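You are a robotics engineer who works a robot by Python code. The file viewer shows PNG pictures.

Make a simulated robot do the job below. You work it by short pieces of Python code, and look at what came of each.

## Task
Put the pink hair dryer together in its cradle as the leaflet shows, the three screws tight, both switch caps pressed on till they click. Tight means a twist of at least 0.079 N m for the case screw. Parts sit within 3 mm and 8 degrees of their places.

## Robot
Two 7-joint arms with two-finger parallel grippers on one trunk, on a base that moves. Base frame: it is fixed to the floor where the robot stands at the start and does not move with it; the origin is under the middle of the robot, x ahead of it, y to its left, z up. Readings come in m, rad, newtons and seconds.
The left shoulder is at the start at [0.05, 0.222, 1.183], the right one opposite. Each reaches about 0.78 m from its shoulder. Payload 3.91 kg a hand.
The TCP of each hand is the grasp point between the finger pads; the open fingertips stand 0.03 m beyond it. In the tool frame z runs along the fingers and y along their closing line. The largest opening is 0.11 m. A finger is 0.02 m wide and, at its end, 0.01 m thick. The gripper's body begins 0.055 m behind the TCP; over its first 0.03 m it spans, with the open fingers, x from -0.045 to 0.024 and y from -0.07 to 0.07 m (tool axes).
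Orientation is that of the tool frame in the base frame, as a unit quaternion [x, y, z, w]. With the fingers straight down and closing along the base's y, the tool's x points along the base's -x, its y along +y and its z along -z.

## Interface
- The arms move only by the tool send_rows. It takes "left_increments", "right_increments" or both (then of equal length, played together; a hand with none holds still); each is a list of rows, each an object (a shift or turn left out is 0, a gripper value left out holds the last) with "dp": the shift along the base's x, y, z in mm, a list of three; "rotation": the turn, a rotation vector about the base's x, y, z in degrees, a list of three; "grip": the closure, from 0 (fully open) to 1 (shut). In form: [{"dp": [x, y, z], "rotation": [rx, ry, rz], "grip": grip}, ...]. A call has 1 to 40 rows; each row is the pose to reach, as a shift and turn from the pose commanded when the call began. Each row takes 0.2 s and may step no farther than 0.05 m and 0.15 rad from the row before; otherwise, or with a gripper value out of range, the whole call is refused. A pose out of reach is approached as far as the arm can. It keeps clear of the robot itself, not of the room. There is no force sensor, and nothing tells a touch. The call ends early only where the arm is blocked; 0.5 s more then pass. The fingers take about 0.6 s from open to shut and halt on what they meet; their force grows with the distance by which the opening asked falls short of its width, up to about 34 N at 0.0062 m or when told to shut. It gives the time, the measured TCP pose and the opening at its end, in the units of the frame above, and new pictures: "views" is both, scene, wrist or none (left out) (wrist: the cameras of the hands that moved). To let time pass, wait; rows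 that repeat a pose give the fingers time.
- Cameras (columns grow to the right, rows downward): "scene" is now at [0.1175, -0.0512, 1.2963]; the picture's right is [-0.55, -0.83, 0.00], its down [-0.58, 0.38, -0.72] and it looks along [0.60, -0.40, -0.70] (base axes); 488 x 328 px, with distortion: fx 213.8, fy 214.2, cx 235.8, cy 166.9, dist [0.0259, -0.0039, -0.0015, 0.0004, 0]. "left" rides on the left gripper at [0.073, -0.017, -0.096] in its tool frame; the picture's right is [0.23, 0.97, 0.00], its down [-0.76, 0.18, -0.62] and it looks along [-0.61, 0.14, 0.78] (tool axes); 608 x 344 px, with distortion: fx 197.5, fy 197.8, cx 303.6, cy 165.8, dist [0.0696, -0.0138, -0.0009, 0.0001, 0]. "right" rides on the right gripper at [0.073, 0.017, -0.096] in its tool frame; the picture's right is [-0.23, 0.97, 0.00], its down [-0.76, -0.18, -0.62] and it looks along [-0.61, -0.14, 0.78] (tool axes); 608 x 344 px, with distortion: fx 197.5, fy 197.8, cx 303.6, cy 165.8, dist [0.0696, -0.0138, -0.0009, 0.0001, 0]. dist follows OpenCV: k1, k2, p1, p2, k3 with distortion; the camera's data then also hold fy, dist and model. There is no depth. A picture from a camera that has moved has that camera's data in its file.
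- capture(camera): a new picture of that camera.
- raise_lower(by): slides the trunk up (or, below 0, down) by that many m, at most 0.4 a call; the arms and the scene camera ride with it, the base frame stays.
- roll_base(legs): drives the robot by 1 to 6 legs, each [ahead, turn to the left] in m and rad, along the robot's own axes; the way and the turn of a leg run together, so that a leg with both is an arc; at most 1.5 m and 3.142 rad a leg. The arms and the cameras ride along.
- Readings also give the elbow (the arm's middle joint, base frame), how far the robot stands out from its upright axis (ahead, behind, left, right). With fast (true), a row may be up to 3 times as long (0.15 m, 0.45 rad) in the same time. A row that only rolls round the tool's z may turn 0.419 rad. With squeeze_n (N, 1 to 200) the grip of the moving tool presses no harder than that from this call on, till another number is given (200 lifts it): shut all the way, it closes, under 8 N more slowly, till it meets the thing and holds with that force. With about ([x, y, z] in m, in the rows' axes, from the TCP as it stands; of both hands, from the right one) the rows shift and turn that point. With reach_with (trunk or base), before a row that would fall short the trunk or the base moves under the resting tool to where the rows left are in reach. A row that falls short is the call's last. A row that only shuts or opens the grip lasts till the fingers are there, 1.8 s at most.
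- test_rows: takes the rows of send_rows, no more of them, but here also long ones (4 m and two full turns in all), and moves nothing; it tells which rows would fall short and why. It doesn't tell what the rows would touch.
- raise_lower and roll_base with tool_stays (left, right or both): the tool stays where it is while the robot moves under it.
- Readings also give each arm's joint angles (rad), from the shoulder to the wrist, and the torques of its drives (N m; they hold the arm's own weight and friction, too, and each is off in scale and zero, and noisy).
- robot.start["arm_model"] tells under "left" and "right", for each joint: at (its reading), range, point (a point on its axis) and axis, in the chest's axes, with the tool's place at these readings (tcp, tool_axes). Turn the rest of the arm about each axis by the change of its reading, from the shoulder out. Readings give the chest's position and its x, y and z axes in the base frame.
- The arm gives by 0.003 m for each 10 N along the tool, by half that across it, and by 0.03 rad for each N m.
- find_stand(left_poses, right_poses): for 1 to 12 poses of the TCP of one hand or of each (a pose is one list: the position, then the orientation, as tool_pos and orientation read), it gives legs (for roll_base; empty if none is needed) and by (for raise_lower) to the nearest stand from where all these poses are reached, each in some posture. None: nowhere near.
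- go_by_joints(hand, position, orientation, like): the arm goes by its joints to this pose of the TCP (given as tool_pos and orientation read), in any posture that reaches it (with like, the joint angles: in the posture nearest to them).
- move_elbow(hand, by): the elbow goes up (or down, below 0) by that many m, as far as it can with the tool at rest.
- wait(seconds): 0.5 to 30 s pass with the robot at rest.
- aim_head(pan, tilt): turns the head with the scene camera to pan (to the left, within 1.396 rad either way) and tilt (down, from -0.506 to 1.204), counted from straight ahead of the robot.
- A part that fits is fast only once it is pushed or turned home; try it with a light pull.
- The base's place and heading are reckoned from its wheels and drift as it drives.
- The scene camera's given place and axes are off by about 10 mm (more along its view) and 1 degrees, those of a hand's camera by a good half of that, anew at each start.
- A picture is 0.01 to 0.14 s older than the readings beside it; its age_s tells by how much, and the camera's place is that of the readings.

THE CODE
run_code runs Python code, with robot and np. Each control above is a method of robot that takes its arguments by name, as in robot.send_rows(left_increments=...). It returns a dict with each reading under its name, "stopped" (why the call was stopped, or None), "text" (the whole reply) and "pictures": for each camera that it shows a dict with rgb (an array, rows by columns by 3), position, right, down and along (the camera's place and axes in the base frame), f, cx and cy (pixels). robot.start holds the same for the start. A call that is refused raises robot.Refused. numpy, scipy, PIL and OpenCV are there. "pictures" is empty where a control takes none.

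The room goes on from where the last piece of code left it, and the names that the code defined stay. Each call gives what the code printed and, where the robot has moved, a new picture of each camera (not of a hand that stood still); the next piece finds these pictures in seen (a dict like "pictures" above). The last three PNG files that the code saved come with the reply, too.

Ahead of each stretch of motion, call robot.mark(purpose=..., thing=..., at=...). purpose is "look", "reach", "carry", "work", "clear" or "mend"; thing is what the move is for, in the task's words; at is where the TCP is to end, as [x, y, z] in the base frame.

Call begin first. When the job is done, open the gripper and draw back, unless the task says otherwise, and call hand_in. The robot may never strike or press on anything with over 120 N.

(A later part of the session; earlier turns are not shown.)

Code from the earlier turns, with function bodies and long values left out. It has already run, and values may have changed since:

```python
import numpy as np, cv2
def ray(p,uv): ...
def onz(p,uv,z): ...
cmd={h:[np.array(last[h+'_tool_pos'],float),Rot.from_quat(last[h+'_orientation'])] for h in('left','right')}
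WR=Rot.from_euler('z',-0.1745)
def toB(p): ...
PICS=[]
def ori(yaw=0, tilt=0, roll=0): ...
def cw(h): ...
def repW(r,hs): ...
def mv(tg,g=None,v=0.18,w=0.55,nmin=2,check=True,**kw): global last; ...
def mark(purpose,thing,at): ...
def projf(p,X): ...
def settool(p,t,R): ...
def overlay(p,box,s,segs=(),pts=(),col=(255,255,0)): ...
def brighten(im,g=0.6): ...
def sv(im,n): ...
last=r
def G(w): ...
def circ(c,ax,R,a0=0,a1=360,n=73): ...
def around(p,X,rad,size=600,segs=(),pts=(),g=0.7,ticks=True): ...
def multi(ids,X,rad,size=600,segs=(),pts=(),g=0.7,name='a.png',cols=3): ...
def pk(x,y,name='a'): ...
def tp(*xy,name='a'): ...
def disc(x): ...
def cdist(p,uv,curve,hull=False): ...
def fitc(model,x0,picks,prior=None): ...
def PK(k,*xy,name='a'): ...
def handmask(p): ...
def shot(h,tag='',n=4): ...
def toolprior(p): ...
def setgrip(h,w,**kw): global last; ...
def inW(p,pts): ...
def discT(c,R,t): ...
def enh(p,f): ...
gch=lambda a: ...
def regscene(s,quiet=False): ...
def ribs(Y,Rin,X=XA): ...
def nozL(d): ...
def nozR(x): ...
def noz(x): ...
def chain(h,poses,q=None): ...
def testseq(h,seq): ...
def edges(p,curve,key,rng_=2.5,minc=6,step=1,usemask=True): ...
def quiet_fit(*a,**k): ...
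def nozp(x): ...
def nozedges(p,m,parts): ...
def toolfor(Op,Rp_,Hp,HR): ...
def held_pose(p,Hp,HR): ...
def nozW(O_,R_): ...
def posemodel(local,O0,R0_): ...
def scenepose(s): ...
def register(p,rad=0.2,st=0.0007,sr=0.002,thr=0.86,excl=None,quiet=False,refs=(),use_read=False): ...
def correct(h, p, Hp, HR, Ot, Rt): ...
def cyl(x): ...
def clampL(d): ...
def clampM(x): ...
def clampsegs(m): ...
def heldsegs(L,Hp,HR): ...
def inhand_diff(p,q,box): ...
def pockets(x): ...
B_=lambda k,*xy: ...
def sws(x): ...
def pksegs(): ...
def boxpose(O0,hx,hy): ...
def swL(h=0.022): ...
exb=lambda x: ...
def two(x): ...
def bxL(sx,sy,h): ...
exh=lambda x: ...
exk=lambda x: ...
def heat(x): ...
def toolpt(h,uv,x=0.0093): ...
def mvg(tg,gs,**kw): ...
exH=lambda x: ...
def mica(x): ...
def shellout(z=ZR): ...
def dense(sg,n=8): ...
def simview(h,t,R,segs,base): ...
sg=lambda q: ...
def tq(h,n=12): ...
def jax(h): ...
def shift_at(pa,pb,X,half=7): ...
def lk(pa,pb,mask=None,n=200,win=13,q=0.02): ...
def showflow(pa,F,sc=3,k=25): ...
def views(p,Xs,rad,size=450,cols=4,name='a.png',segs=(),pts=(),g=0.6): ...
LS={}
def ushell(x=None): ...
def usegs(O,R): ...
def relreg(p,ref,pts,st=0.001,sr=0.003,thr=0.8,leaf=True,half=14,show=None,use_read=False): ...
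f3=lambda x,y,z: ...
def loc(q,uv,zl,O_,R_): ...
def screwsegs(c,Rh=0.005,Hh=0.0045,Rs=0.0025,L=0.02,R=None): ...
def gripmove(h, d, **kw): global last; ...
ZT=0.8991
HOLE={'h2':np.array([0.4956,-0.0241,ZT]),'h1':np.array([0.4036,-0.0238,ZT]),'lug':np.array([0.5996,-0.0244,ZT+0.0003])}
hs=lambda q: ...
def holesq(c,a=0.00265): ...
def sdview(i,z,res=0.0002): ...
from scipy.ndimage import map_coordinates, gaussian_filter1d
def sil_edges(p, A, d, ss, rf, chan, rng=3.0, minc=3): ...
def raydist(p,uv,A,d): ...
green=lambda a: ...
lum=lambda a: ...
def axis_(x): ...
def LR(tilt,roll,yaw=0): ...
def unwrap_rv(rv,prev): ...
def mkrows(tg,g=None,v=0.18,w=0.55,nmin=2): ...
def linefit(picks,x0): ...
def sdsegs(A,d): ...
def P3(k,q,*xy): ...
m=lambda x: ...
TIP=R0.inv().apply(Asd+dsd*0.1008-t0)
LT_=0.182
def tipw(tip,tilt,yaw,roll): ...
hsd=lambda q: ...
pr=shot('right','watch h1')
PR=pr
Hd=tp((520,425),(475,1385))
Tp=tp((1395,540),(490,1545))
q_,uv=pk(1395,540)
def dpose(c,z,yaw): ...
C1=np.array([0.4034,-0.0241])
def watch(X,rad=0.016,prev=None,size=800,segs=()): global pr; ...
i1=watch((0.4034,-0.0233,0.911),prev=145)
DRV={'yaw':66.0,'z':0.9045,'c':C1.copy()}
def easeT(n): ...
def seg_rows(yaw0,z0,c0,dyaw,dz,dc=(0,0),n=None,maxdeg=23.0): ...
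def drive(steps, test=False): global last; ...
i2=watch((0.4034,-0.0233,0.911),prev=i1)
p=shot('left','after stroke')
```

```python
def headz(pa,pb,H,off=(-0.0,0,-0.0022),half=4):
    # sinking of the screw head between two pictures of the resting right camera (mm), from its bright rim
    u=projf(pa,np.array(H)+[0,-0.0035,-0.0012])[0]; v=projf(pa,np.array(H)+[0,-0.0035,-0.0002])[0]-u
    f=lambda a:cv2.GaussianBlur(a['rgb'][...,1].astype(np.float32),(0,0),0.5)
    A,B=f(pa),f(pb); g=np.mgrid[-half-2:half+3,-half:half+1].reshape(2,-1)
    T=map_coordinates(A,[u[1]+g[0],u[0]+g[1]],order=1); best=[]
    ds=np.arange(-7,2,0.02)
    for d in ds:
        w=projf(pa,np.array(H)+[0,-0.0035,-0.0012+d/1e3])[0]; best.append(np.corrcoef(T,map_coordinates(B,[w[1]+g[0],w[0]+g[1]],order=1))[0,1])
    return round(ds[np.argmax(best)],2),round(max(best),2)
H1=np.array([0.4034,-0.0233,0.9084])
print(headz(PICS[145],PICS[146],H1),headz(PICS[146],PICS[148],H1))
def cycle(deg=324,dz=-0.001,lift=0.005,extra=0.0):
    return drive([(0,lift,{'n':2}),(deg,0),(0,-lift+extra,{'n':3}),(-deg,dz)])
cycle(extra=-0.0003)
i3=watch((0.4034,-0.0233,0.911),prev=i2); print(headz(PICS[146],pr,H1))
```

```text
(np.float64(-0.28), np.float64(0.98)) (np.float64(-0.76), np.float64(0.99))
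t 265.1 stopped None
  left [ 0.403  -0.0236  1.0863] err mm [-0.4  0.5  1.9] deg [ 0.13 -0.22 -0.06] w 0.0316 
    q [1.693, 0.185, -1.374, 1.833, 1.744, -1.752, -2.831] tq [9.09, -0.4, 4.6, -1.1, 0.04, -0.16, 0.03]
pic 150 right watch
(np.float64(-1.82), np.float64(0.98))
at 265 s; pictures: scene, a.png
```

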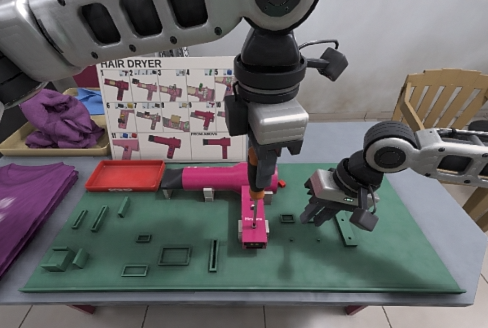

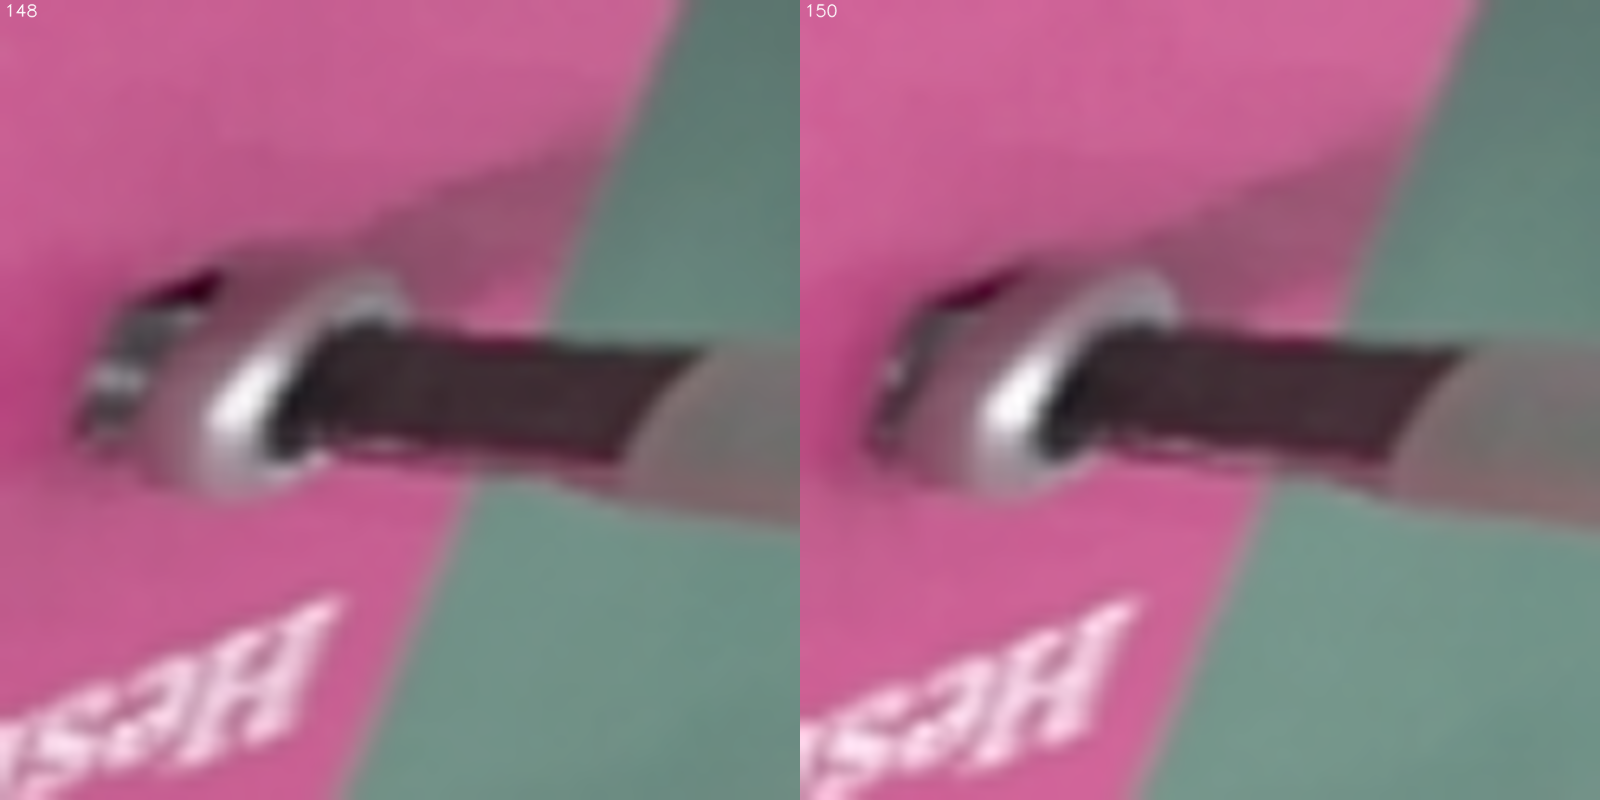

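```python
cycle(272,-0.00105)
i4=watch((0.4034,-0.0233,0.909),prev=i3); print(headz(PICS[146],pr,H1))
```

```text
t 271.7 stopped None
  left [ 0.4019 -0.024   1.086 ] err mm [-1.5  0.1  2.7] deg [-0.03 -0.25  0.1 ] w 0.0314 
    q [1.688, 0.188, -1.377, 1.838, 1.737, -1.745, -2.831] tq [8.56, 0.06, 3.94, -0.86, -0.04, -0.15, -0.01]
pic 151 right watch
(np.float64(-2.54), np.float64(0.96))
at 272 s; pictures: scene, a.png
```

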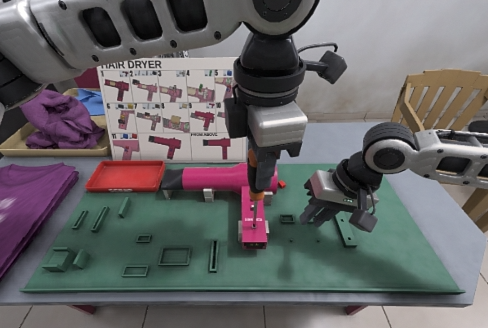

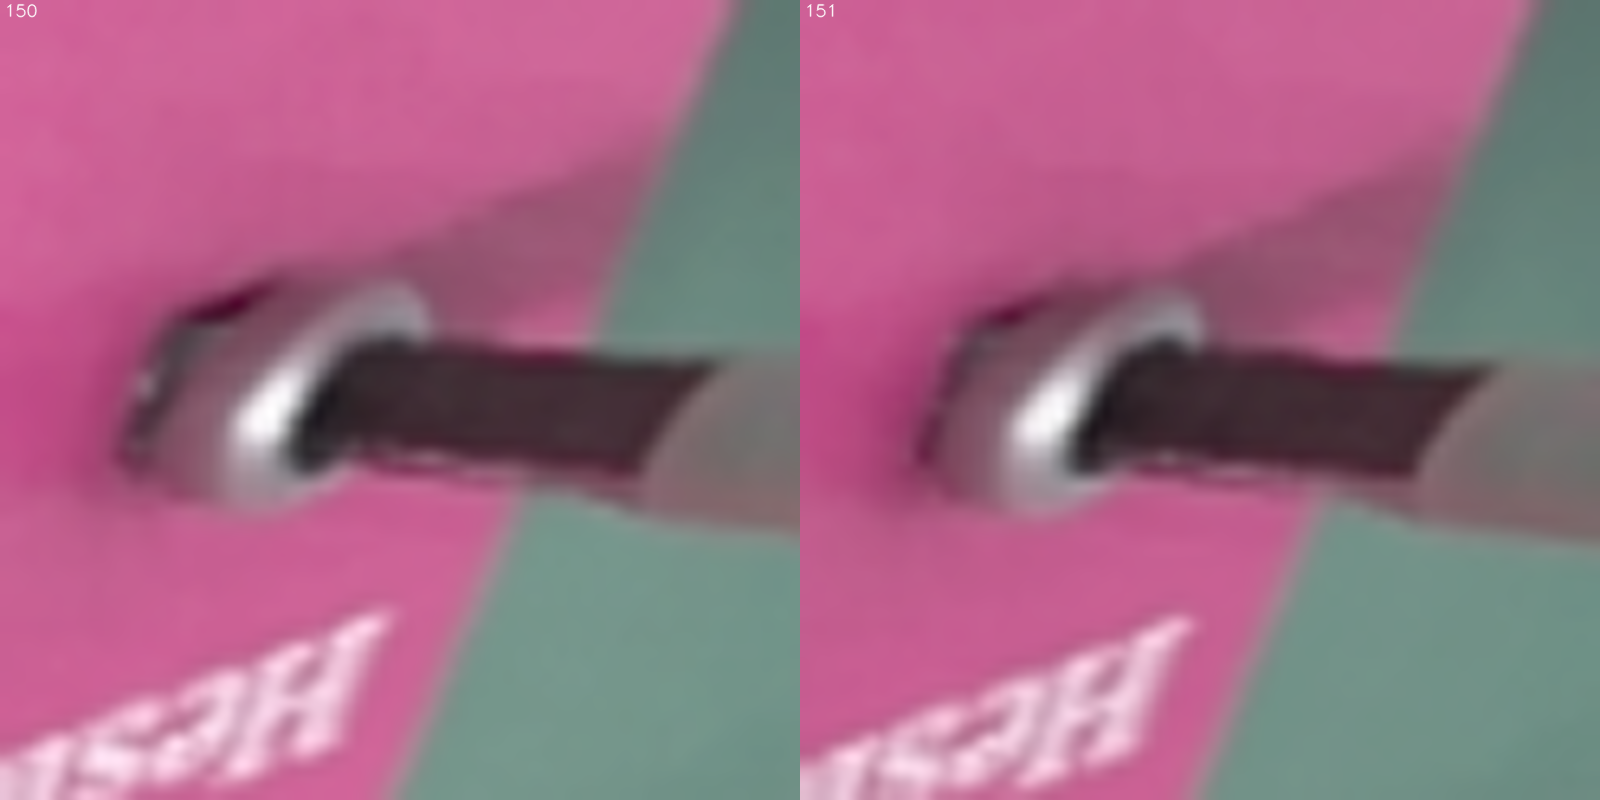

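```python
cycle(324,-0.0008)
i5=watch((0.4034,-0.0233,0.907),prev=i4); print(headz(PICS[146],pr,H1))
cycle(324,-0.0009)
i6=watch((0.4034,-0.0233,0.907),prev=i5); print(headz(PICS[146],pr,H1))
```

```text
t 279.2 stopped None
  left [ 0.4019 -0.0247  1.0853] err mm [-1.5 -0.6  2.8] deg [ 0.19 -0.13  0.1 ] w 0.0314 
    q [1.714, 0.188, -1.393, 1.831, 1.759, -1.733, -2.833] tq [9.1, -0.2, 4.31, -0.86, 0.08, -0.07, -0.03]
pic 152 right watch
(np.float64(-3.64), np.float64(0.98))
t 286.7 stopped None
  left [ 0.4029 -0.023   1.0825] err mm [-0.5  1.1  0.9] deg [ 0.13 -0.22  0.1 ] w 0.0314 
    q [1.707, 0.194, -1.403, 1.841, 1.751, -1.719, -2.833] tq [8.32, 0.55, 4.04, -0.7, 0.02, -0.23, -0.02]
pic 153 right watch
(np.float64(-4.32), np.float64(0.97))
at 287 s; pictures: scene, a.png
```

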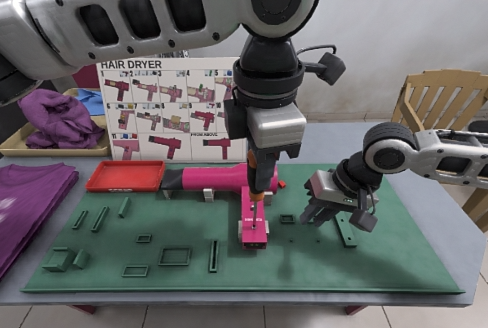

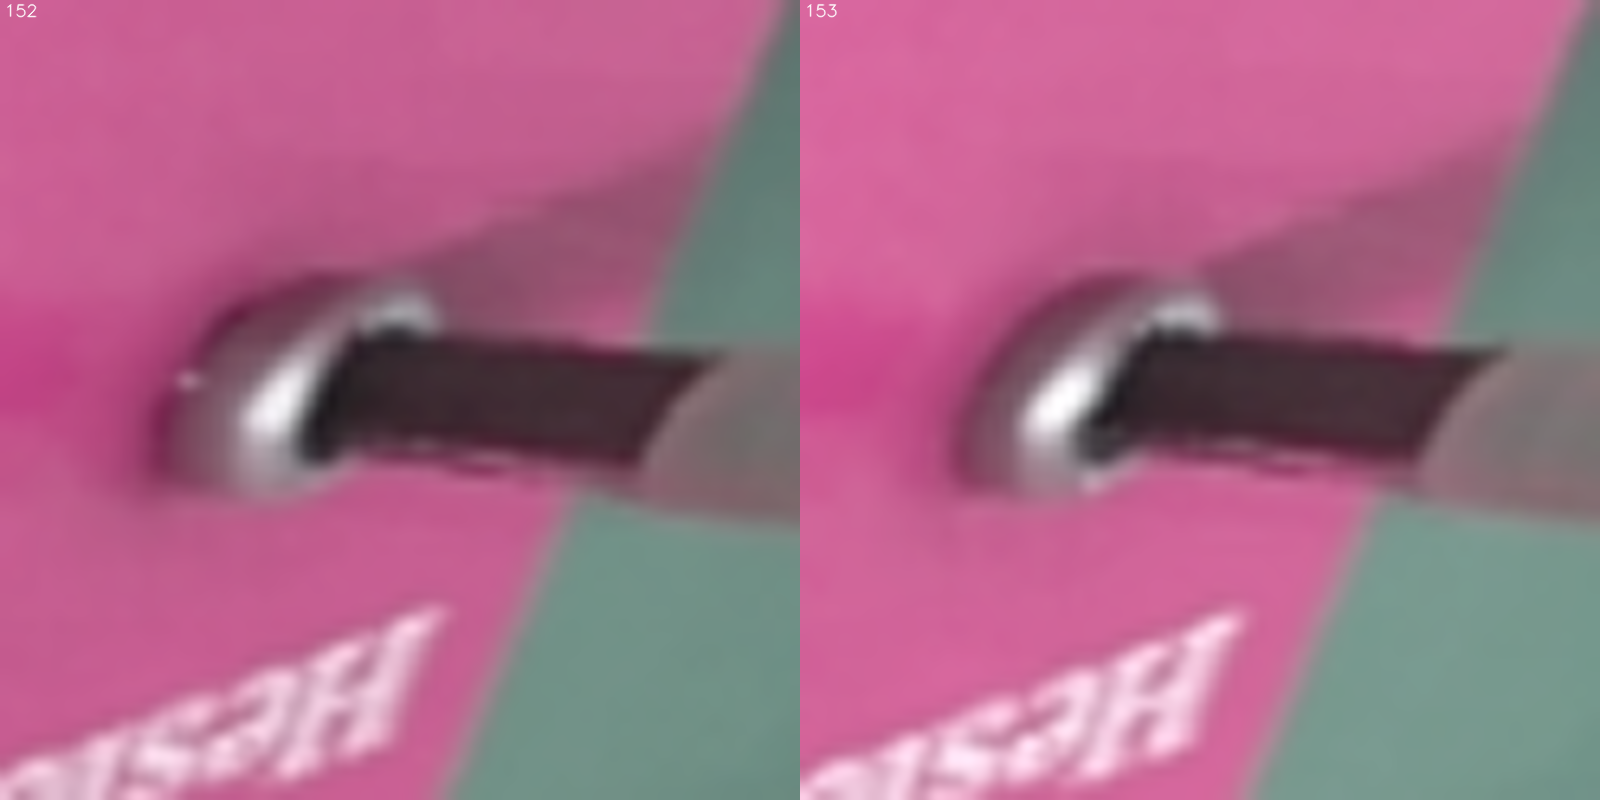

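```python
def tq7(n=5):
    global last
    v=[last['left_joint torques']]
    for i in range(n-1):
        last=robot.wait(seconds=0.5); v.append(last['left_joint torques'])
    v=np.array(v); print('tq7',v[:,6],'mean %.3f'%v[:,6].mean(),'others',np.round(v[:,:6].mean(0),2)); return v[:,6].mean()
drive([(0,0.005,{'n':2}),(324,0),(0,-0.005,{'n':3}),(-160,-0.0005)])
tq7(4)
i7=watch((0.4034,-0.0233,0.907),prev=i6); print(headz(PICS[146],pr,H1))
```

```text
t 292.7 stopped None
  left [ 0.4029 -0.0226  1.0822] err mm [-0.5  1.5  1. ] deg [0.   0.   0.19] w 0.0314 
    q [1.932, 0.208, -1.621, 1.84, 1.918, -1.504, -0.028] tq [7.93, 0.67, 4.32, -1.8, 0.09, 0.23, -0.06]
tq7 [-0.06 -0.04 -0.02 -0.01] mean -0.033 others [ 8.32  0.54  4.04 -1.73  0.03  0.28]
pic 154 right watch
(np.float64(-4.82), np.float64(0.95))
at 294 s; pictures: scene, left, a.png
```

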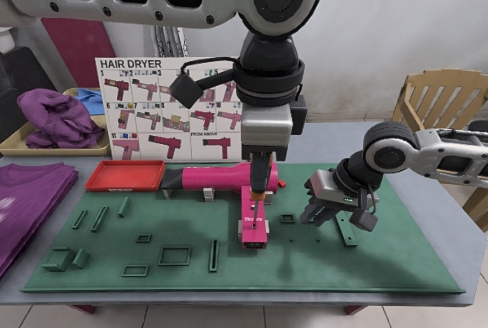

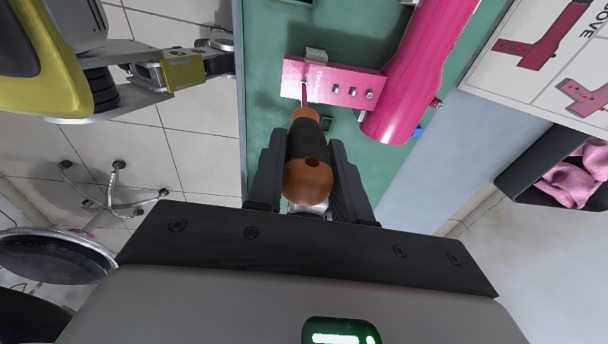

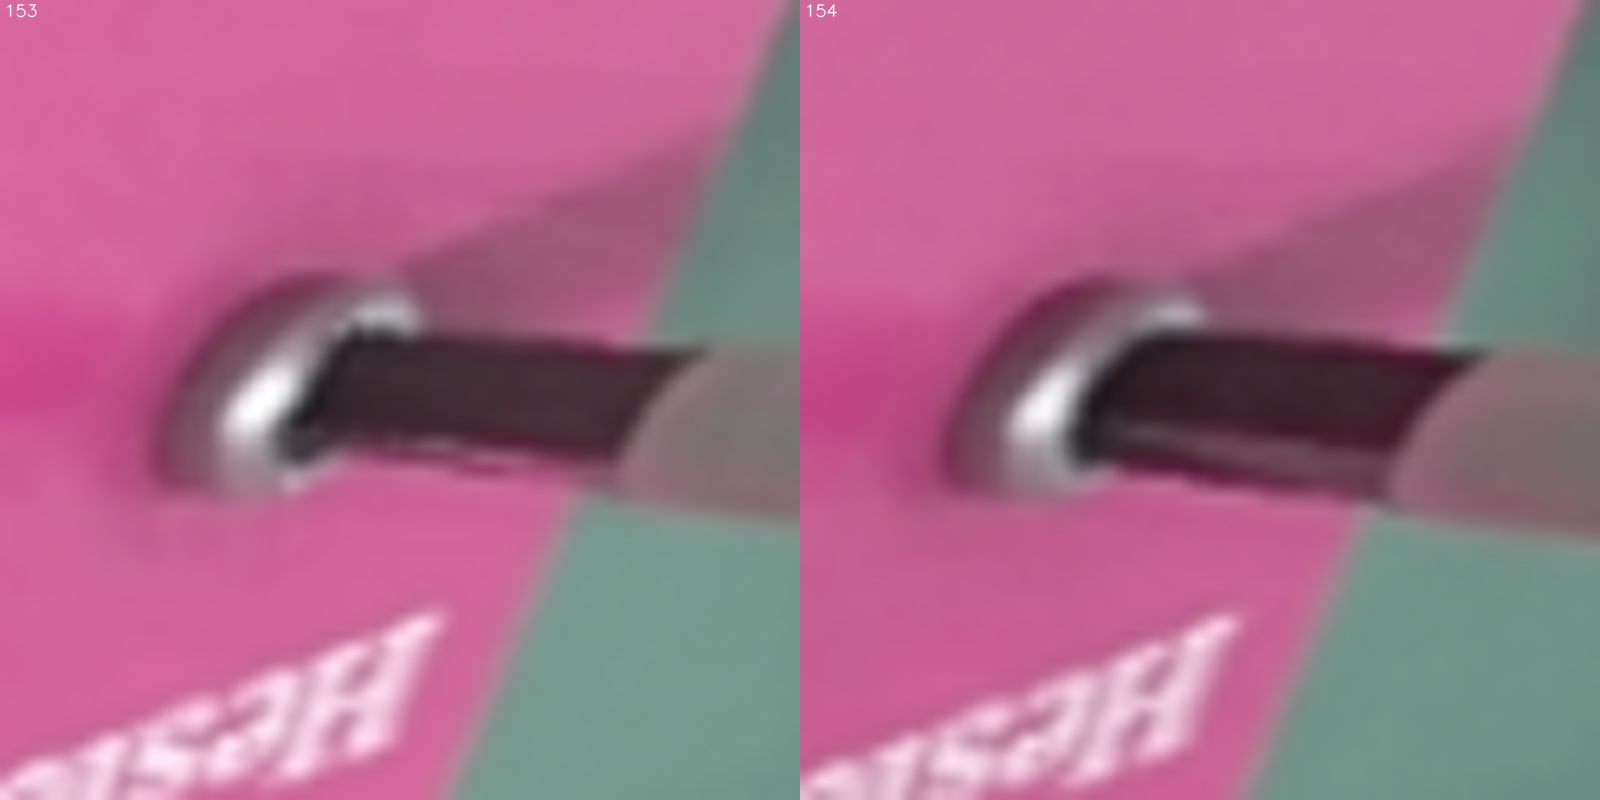

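```python
drive([(-55,-0.0008)])
tq7(4)
i8=watch((0.4034,-0.0233,0.907),prev=i7); print(headz(PICS[146],pr,H1))
```

```text
t 295.6 stopped None
  left [ 0.4044 -0.0228  1.0831] err mm [1.  1.3 2.8] deg [0.   0.   1.73] w 0.0314 
    q [1.841, 0.206, -1.529, 1.831, 1.855, -1.597, -0.941] tq [8.44, -0.49, 4.71, -1.04, 0.28, 0.45, -0.68]
tq7 [-0.68 -0.68 -0.64 -0.66] mean -0.665 others [ 8.45 -0.68  4.44 -0.88  0.23  0.49]
pic 155 right watch
(np.float64(-4.76), np.float64(0.9))
at 297 s; pictures: scene, left, a.png
```

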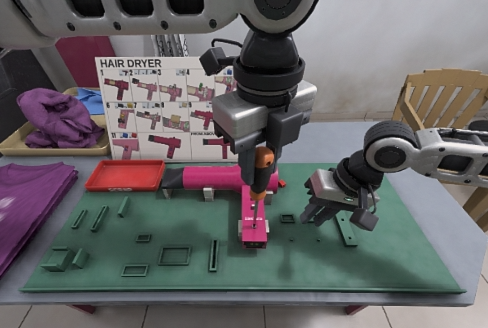

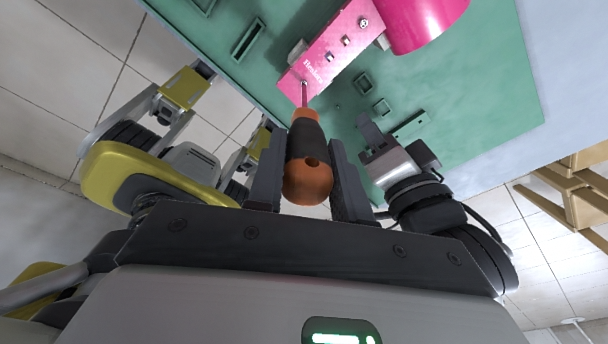

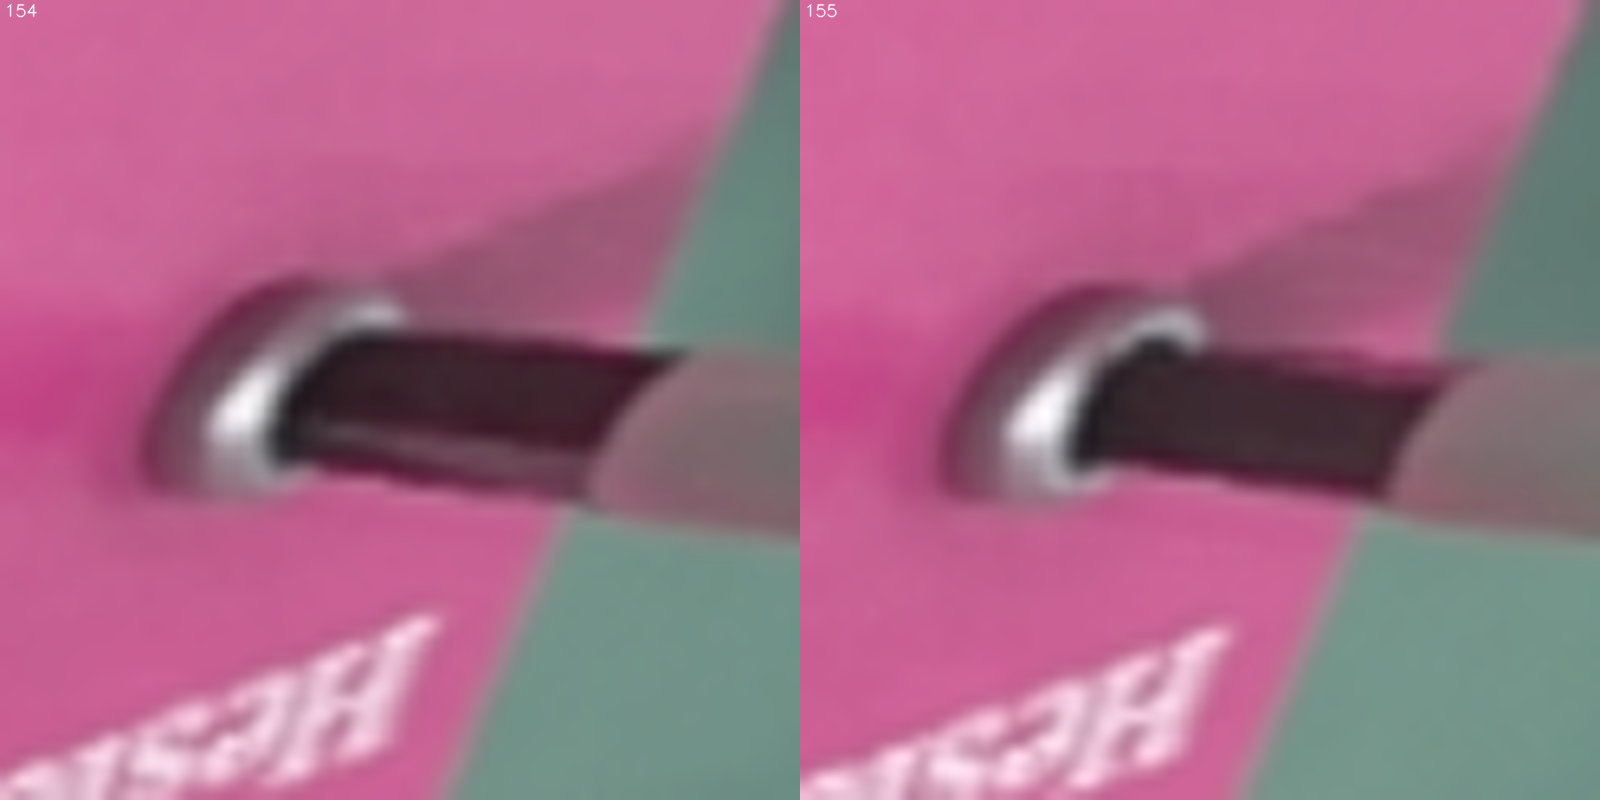

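```python
drive([(1.5,0.0012,{'n':2})])
tq7(2)
p=shot('left','h1 tight'); print(inhand_diff(p,PICS[149],(300,155,322,170)))
sv(np.hstack([overlay({**q,'rgb':brighten(q['rgb'])},(270,70,345,200),7,[]) for q in (PICS[144],PICS[149],p)]),'a.png')
```

```text
t 297.7 stopped None
  left [ 0.403  -0.0239  1.0834] err mm [-0.4  0.2  1.8] deg [ 0.19 -0.17  0.34] w 0.0314 
    q [1.845, 0.206, -1.529, 1.838, 1.852, -1.595, -0.927] tq [9.24, -0.27, 4.8, -1.28, 0.16, 0.56, -0.06]
tq7 [-0.06 -0.08] mean -0.070 others [ 9.04 -0.21  4.76 -1.44  0.2   0.52]
pic 156 left h1 tight
(array([-0.94, -0.62], dtype=float32), 0.78)
at 298 s; pictures: scene, a.png
```

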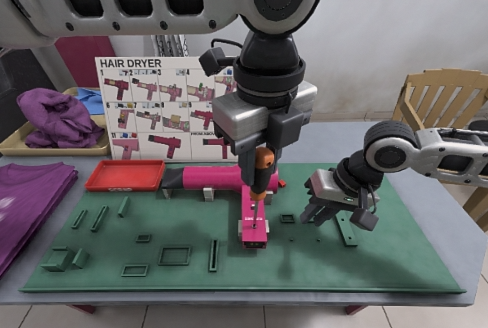

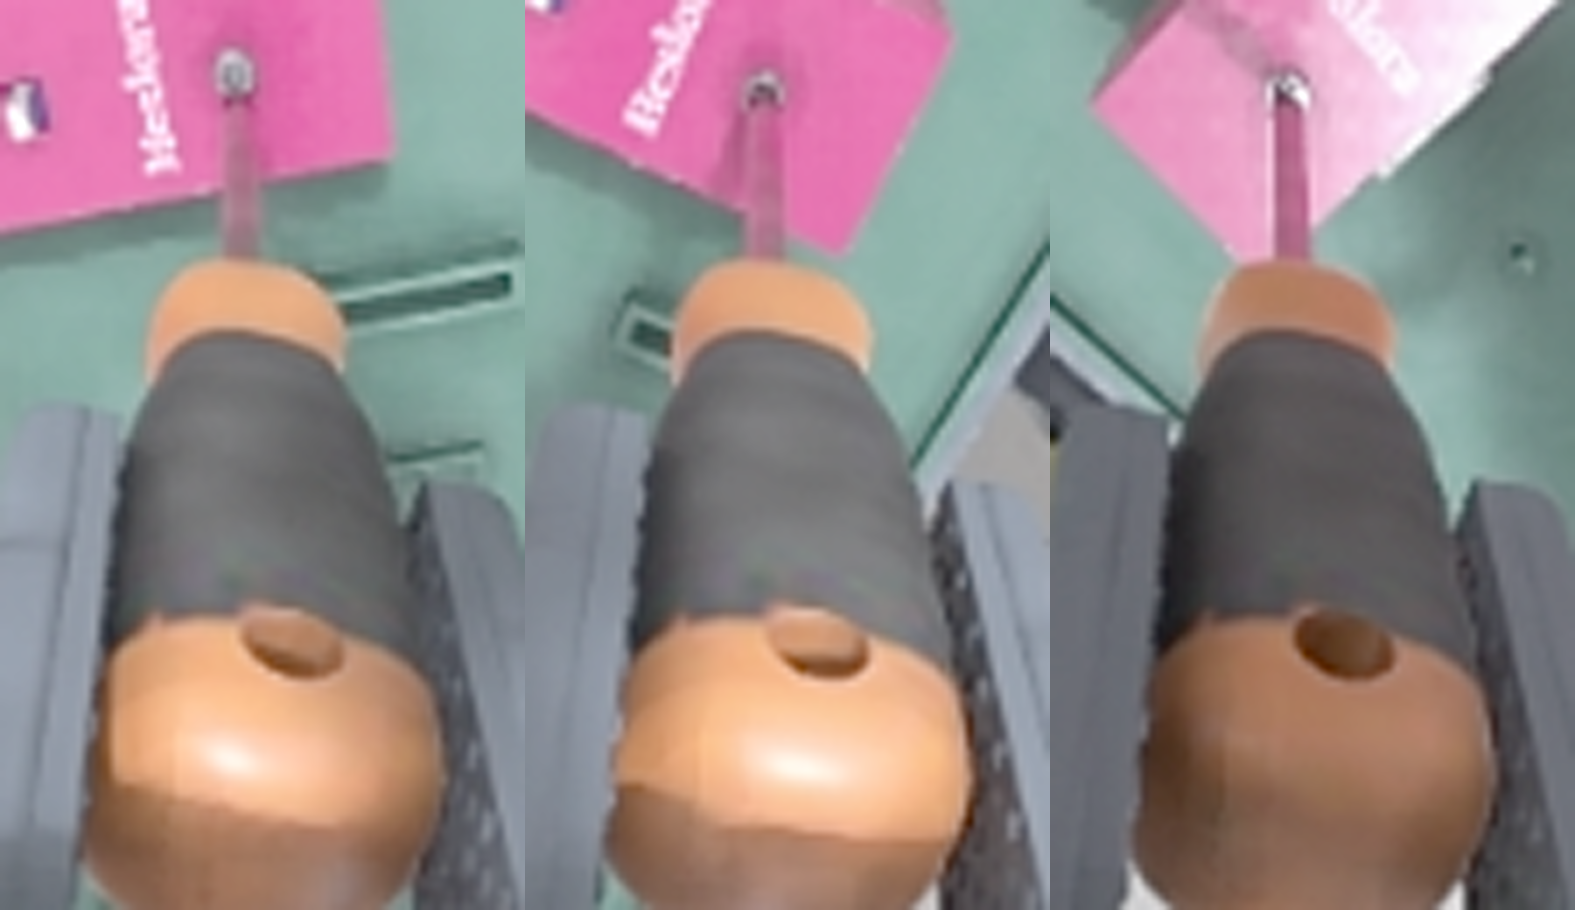

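```python
print(DRV, HOLE, LS, ZT, LT_)
print(cw('left'), cw('right'))
```

```text
{'yaw': np.float64(-147.5), 'z': np.float64(0.89955), 'c': array([ 0.4034, -0.0241])} {'h2': array([ 0.4956, -0.0241,  0.8991]), 'h1': array([ 0.4036, -0.0238,  0.8991]), 'lug': array([ 0.5996, -0.0244,  0.8994])} {'blue': array([ 0.4485, -0.0238,  0.9095]), 'red': array([ 0.4728, -0.0241,  0.9095]), 'h2': array([ 0.4954, -0.0241,  0.8835]), 'lug': array([ 0.5997, -0.0245,  0.883 ]), 'rearN': array([ 0.5097, -0.0862,  0.8832]), 'frontN': array([0.521 , 0.1452, 0.8832])} 0.8991 0.182
(array([ 0.4034, -0.0241,  1.0816]), Rotation.from_matrix(array([[ 0.8434,  0.5373,  0.    ],
                            [ 0.5373, -0.8434,  0.    ],
                            [ 0.    ,  0.    , -1.    ]]))) (array([ 0.43 , -0.155,  0.905]), Rotation.from_matrix(array([[-1.    ,  0.    ,  0.    ],
                            [ 0.    ,  0.9511,  0.309 ],
                            [ 0.    ,  0.309 , -0.9511]])))
at 298 s; pictures: none, as the robot has not moved
```

```python
pr=shot('right','h2 before'); settool(pr,*PR['T'])
from PIL import Image
Image.fromarray(cv2.resize(pr['rgb'],None,fx=2,fy=2,interpolation=cv2.INTER_CUBIC)).save('r_full.png')
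multi([pr['id']],HOLE['h2']+[0,0,0.005],0.016,800,g=0.7,segs=screwsegs(HOLE['h2']) if False else ())
print(pr['id'])
```

```text
pic 157 right h2 before
157
at 298 s; pictures: r_full.png, a.png
```

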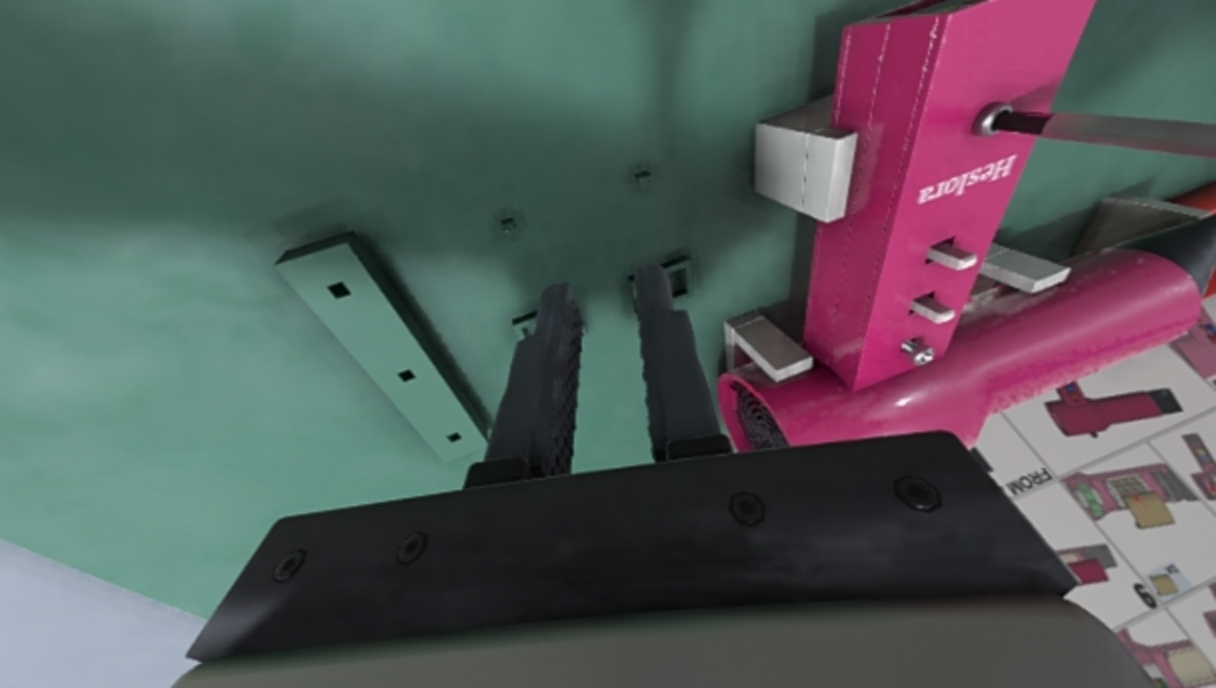

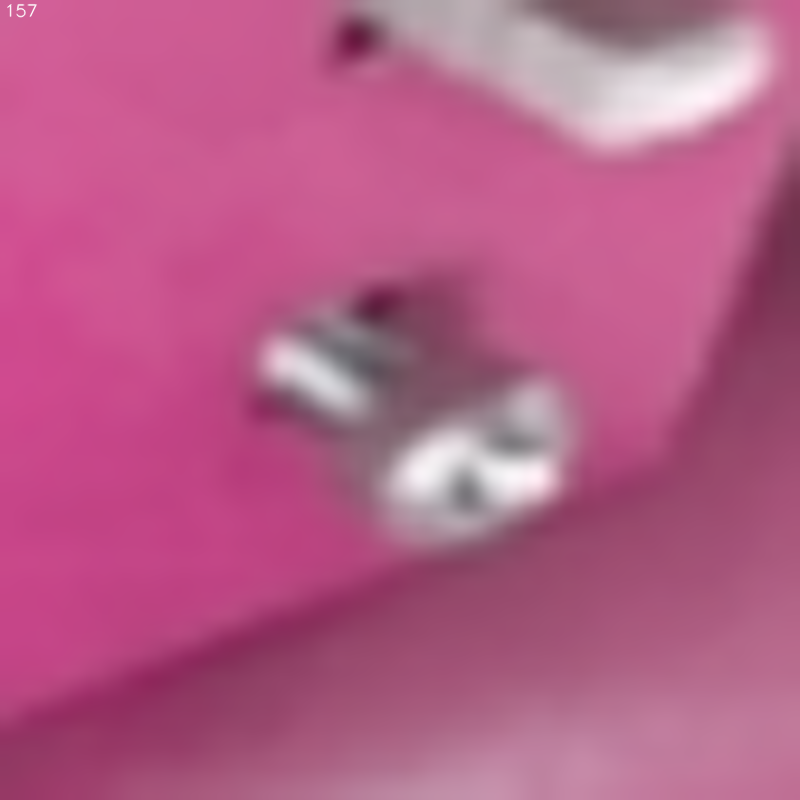

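```python
c2=np.array([0.4954,-0.0249])
mark('reach','second case screw',[*c2,0.9045+LT_])
dc=c2-DRV['c']
def drive_path(L,test=False):
    global last
    rows=[{'dp':(WR.apply([*(cc-DRV['c']),zz-DRV['z']])*1000).tolist(),'rotation':[0,0,float(yy-DRV['yaw'])]} for yy,zz,cc in L]
    t=robot.test_rows(left_increments=rows)['text']
    if test or 'short' in t: print(len(rows),t); return
    r=robot.send_rows(left_increments=rows); last=r
    y,z,c=L[-1]; DRV.update(yaw=y,z=z,c=np.array(c)); t_,R_=dpose(c,z,y); cmd['left']=[toB(t_),WR*R_]; repW(r,('left',))
    if r['stopped'] or 'short' in r['text']: print(r['text'])
    return r
def hop(c1,yaw1,ztop,z1,n=18,up=4,dn=4):
    y0,z0,c0=DRV['yaw'],DRV['z'],DRV['c']; sm=lambda s:(lambda u:u*u*(3-2*u))(np.clip(s,0,1)); L=[]
    for k in range(1,n+1):
        z=z0+(ztop-z0)*sm(k/up)+(z1-ztop)*sm((k-(n-dn))/dn)
        s=sm((k-(up-1.5))/(n-dn+1.5-(up-1.5)))
        u=np.clip((k-2)/(n-2),0,1); a=0.15
        e=(u*u/(2*a) if u<a else (u-a/2 if u<1-a else 1-a-(1-u)**2/(2*a)))/(1-a)
        L.append((y0+(yaw1-y0)*e,z,c0+(np.array(c1)-c0)*s))
    return L
L=hop(c2,84,0.924,0.9125,n=18)
for l in L: print(round(l[0],1),round(l[1],4),np.round(l[2],4))
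drive_path(L,test=True)
```

```text
-147.5 0.9034 [ 0.4034 -0.0241]
-147.5 0.9118 [ 0.4034 -0.0241]
-144.0 0.9202 [ 0.4038 -0.0241]
-133.3 0.924 [ 0.4068 -0.0241]
-116.9 0.924 [ 0.4123 -0.0242]
-99.8 0.924 [ 0.4198 -0.0242]
-82.8 0.924 [ 0.4288 -0.0243]
-65.8 0.924 [ 0.4389 -0.0244]
-48.8 0.924 [ 0.4494 -0.0245]
-31.8 0.924 [ 0.4599 -0.0246]
-14.7 0.924 [ 0.47   -0.0247]
2.3 0.924 [ 0.479  -0.0248]
19.3 0.924 [ 0.4865 -0.0248]
36.3 0.924 [ 0.492  -0.0249]
53.4 0.9222 [ 0.495  -0.0249]
69.8 0.9182 [ 0.4954 -0.0249]
80.5 0.9143 [ 0.4954 -0.0249]
84.0 0.9125 [ 0.4954 -0.0249]
18 every row is in reach
at 298 s; pictures: scene
```

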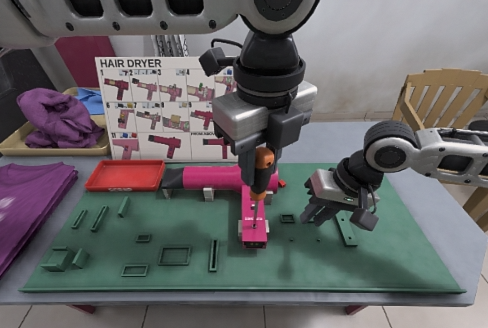

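```python
drive_path(L)
print(last['left_joint angles'] if 'left_joint angles' in last else [k for k in last])
tip=np.array([*c2,0.9125])
i0=watch(HOLE['h2']+[0,0,0.008],0.016,prev=157,segs=[circ(np.array([0.4954,-0.0241,0.9084]),np.array([0,0,1.]),0.0042),[tip+[0,0.0008,0.0008],tip+[0,0.0008,0.03]]])
```

```text
Traceback (most recent call last):
  File "code178", line 1, in <module>
    drive_path(L)
    ~~~~~~~~~~^^^
  File "code177", line 9, in drive_path
    r=robot.send_rows(left_increments=rows); last=r
Refused: row 4 steps farther than a row can; nothing moved
at 298 s; pictures: scene
```

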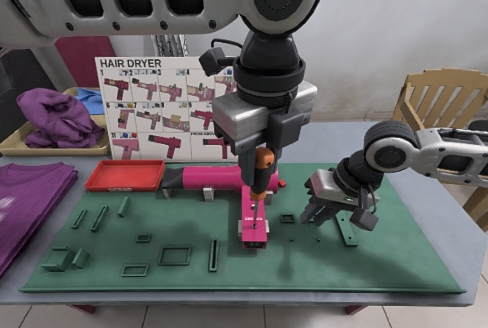

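```python
def hop(c1,yaw1,ztop,z1,n=34,up=4,dn=5,a=0.1,s0=None,s1=None):
    y0,z0,c0=DRV['yaw'],DRV['z'],DRV['c']; sm=lambda s:(lambda u:u*u*(3-2*u))(np.clip(s,0,1)); L=[]
    s0=up-1.5 if s0 is None else s0; s1=n-dn+1.5 if s1 is None else s1
    for k in range(1,n+1):
        z=z0+(ztop-z0)*sm(k/up)+(z1-ztop)*sm((k-(n-dn))/dn)
        s=sm((k-s0)/(s1-s0))
        u=np.clip((k-2)/(n-2),0,1)
        e=(u*u/(2*a) if u<a else (u-a/2 if u<1-a else 1-a-(1-u)**2/(2*a)))/(1-a)
        L.append((y0+(yaw1-y0)*e,z,c0+(np.array(c1)-c0)*s))
    print('max deg/row',np.abs(np.diff([l[0] for l in L])).max())
    return L
L=hop(c2,84,0.924,0.9125,n=33)
drive_path(L)
print([ (k,np.round(last[k],2)) for k in last if k.startswith('left_joint')])
tip=np.array([*c2,0.9125])
i0=watch(HOLE['h2']+[0,0,0.008],0.016,prev=157,segs=[circ(np.array([0.4954,-0.0241,0.9084]),np.array([0,0,1.]),0.0042),[tip+[0,0.0008,0.0008],tip+[0,0.0008,0.03]]])
```

```text
max deg/row 8.297491039426546
t 305.0 stopped None
  left [ 0.4952 -0.0246  1.0979] err mm [-0.2  0.3  3.4] deg [ 0.57 -0.06  0.31] w 0.0314 
    q [2.213, 0.054, -2.049, 1.452, 2.285, -1.309, 2.608] tq [9.15, 1.02, 2.52, -2.92, 0.24, 0.13, 0.1]
[('left_joint angles', array([ 2.21,  0.05, -2.05,  1.45,  2.28, -1.31,  2.61])), ('left_joint torques', array([ 9.15,  1.02,  2.52, -2.92,  0.24,  0.13,  0.1 ]))]
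pic 158 right watch
at 305 s; pictures: scene, left, a.png
```

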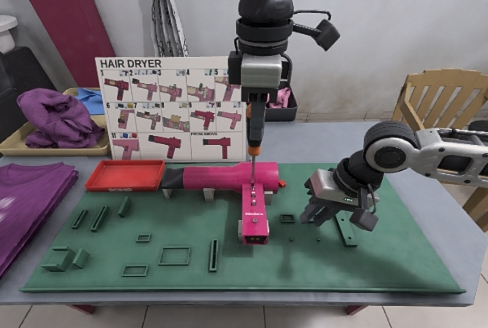

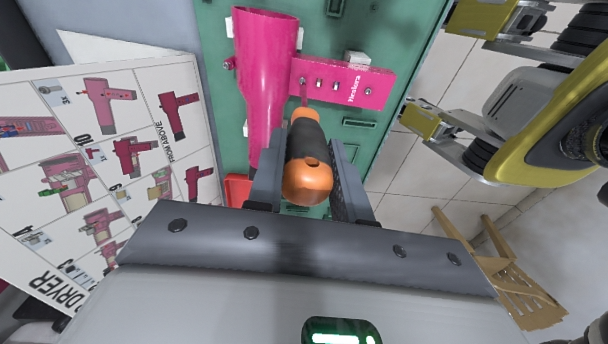

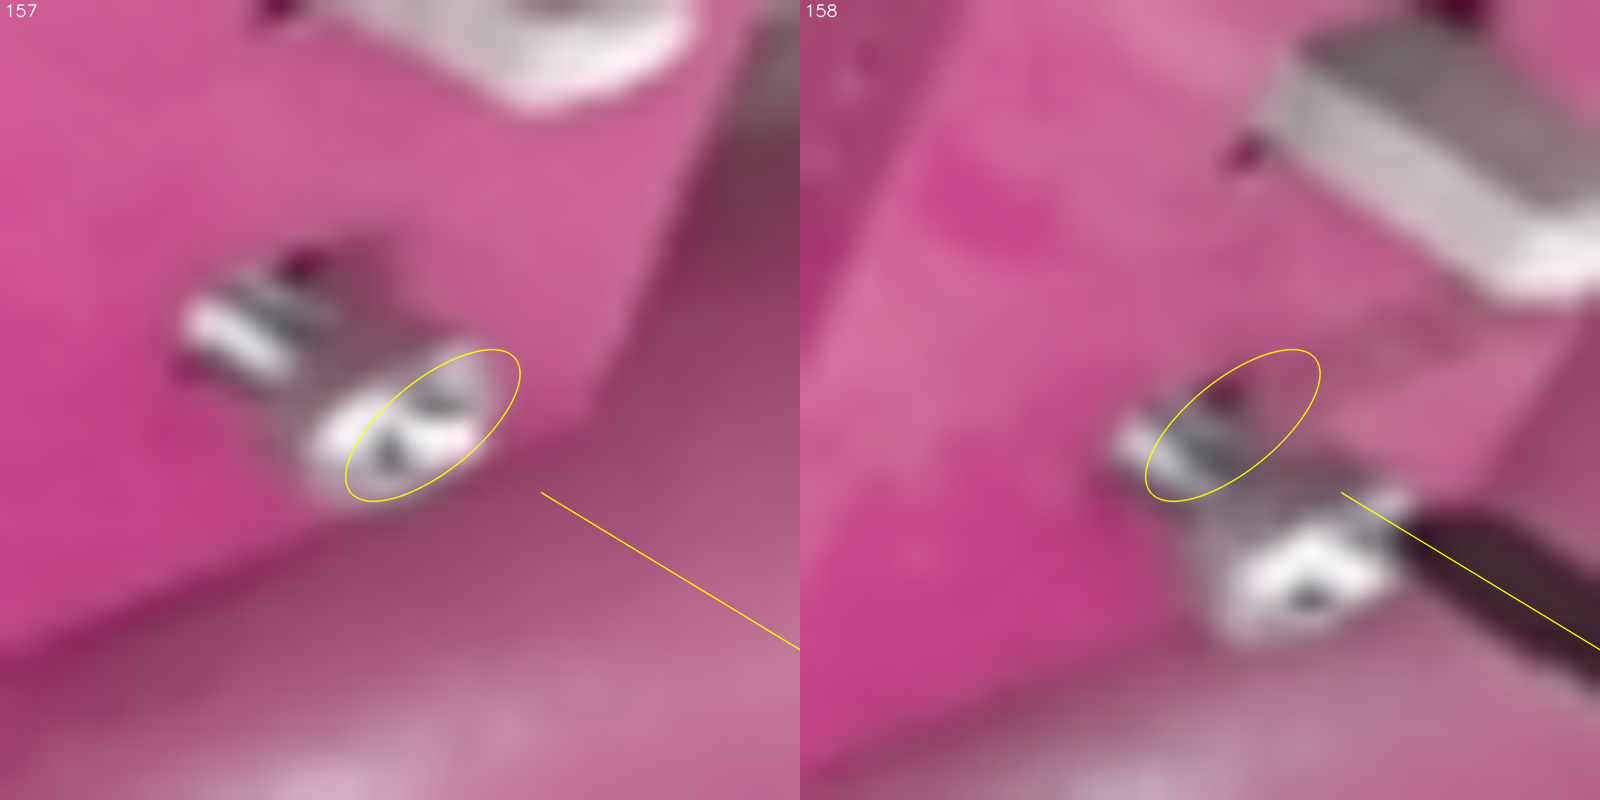

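```python
print(last['text'])
print(PICS[157]['tool'][0],PICS[158]['tool'][0],np.degrees((PICS[158]['tool'][1]*PICS[157]['tool'][1].inv()).as_rotvec()))
a=np.vstack([PICS[157]['rgb'],PICS[158]['rgb']]); Image.fromarray(cv2.resize(a,None,fx=2,fy=2,interpolation=cv2.INTER_CUBIC)).save('r_full.png')
```

```text
time_s: 305.0
left_tool_pos: [0.5304, -0.4737, 1.0979]
left_orientation: [-0.604, 0.797, 0.003, 0.004]
left_width: 0.0314
left_joint angles: [2.213, 0.054, -2.049, 1.452, 2.285, -1.309, 2.608]
left_joint torques: [9.15, 1.02, 2.52, -2.92, 0.24, 0.13, 0.1]
left_elbow: [0.4405, -0.2096, 1.3551]
right_tool_pos: [0.4415, -0.5897, 0.9037]
right_orientation: [0.085, 0.984, 0.155, 0.013]
right_width: 0.0223
right_joint angles: [1.265, 1.002, -1.564, 2.108, 1.445, -1.162, 1.084]
right_joint torques: [9.56, 0.83, 5.56, 0.83, 0.13, 0.3, 0.01]
right_elbow: [0.2538, -0.8692, 1.131]
left joints allow a turn about the tool's z of: [5.76, -0.698]
trunk travel left (down, up): [-0.423, 0.059]
robot x, y, heading: [0.1099, -0.3741, -0.176]
stands out: [0.484, 0.293, 0.293, 0.522]
chest position: [0.1152, -0.3751, 1.1816]
chest axes: [[0.9852, -0.1712, 0.0004], [0.1712, 0.9852, -0.0001], [-0.0004, 0.0001, 1.0]]
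head pan, tilt: [-0.002, 0.78]
[ 0.4279 -0.1542  0.9036] [ 0.4278 -0.1543  0.9037] [0. 0. 0.]
at 305 s; pictures: r_full.png
```

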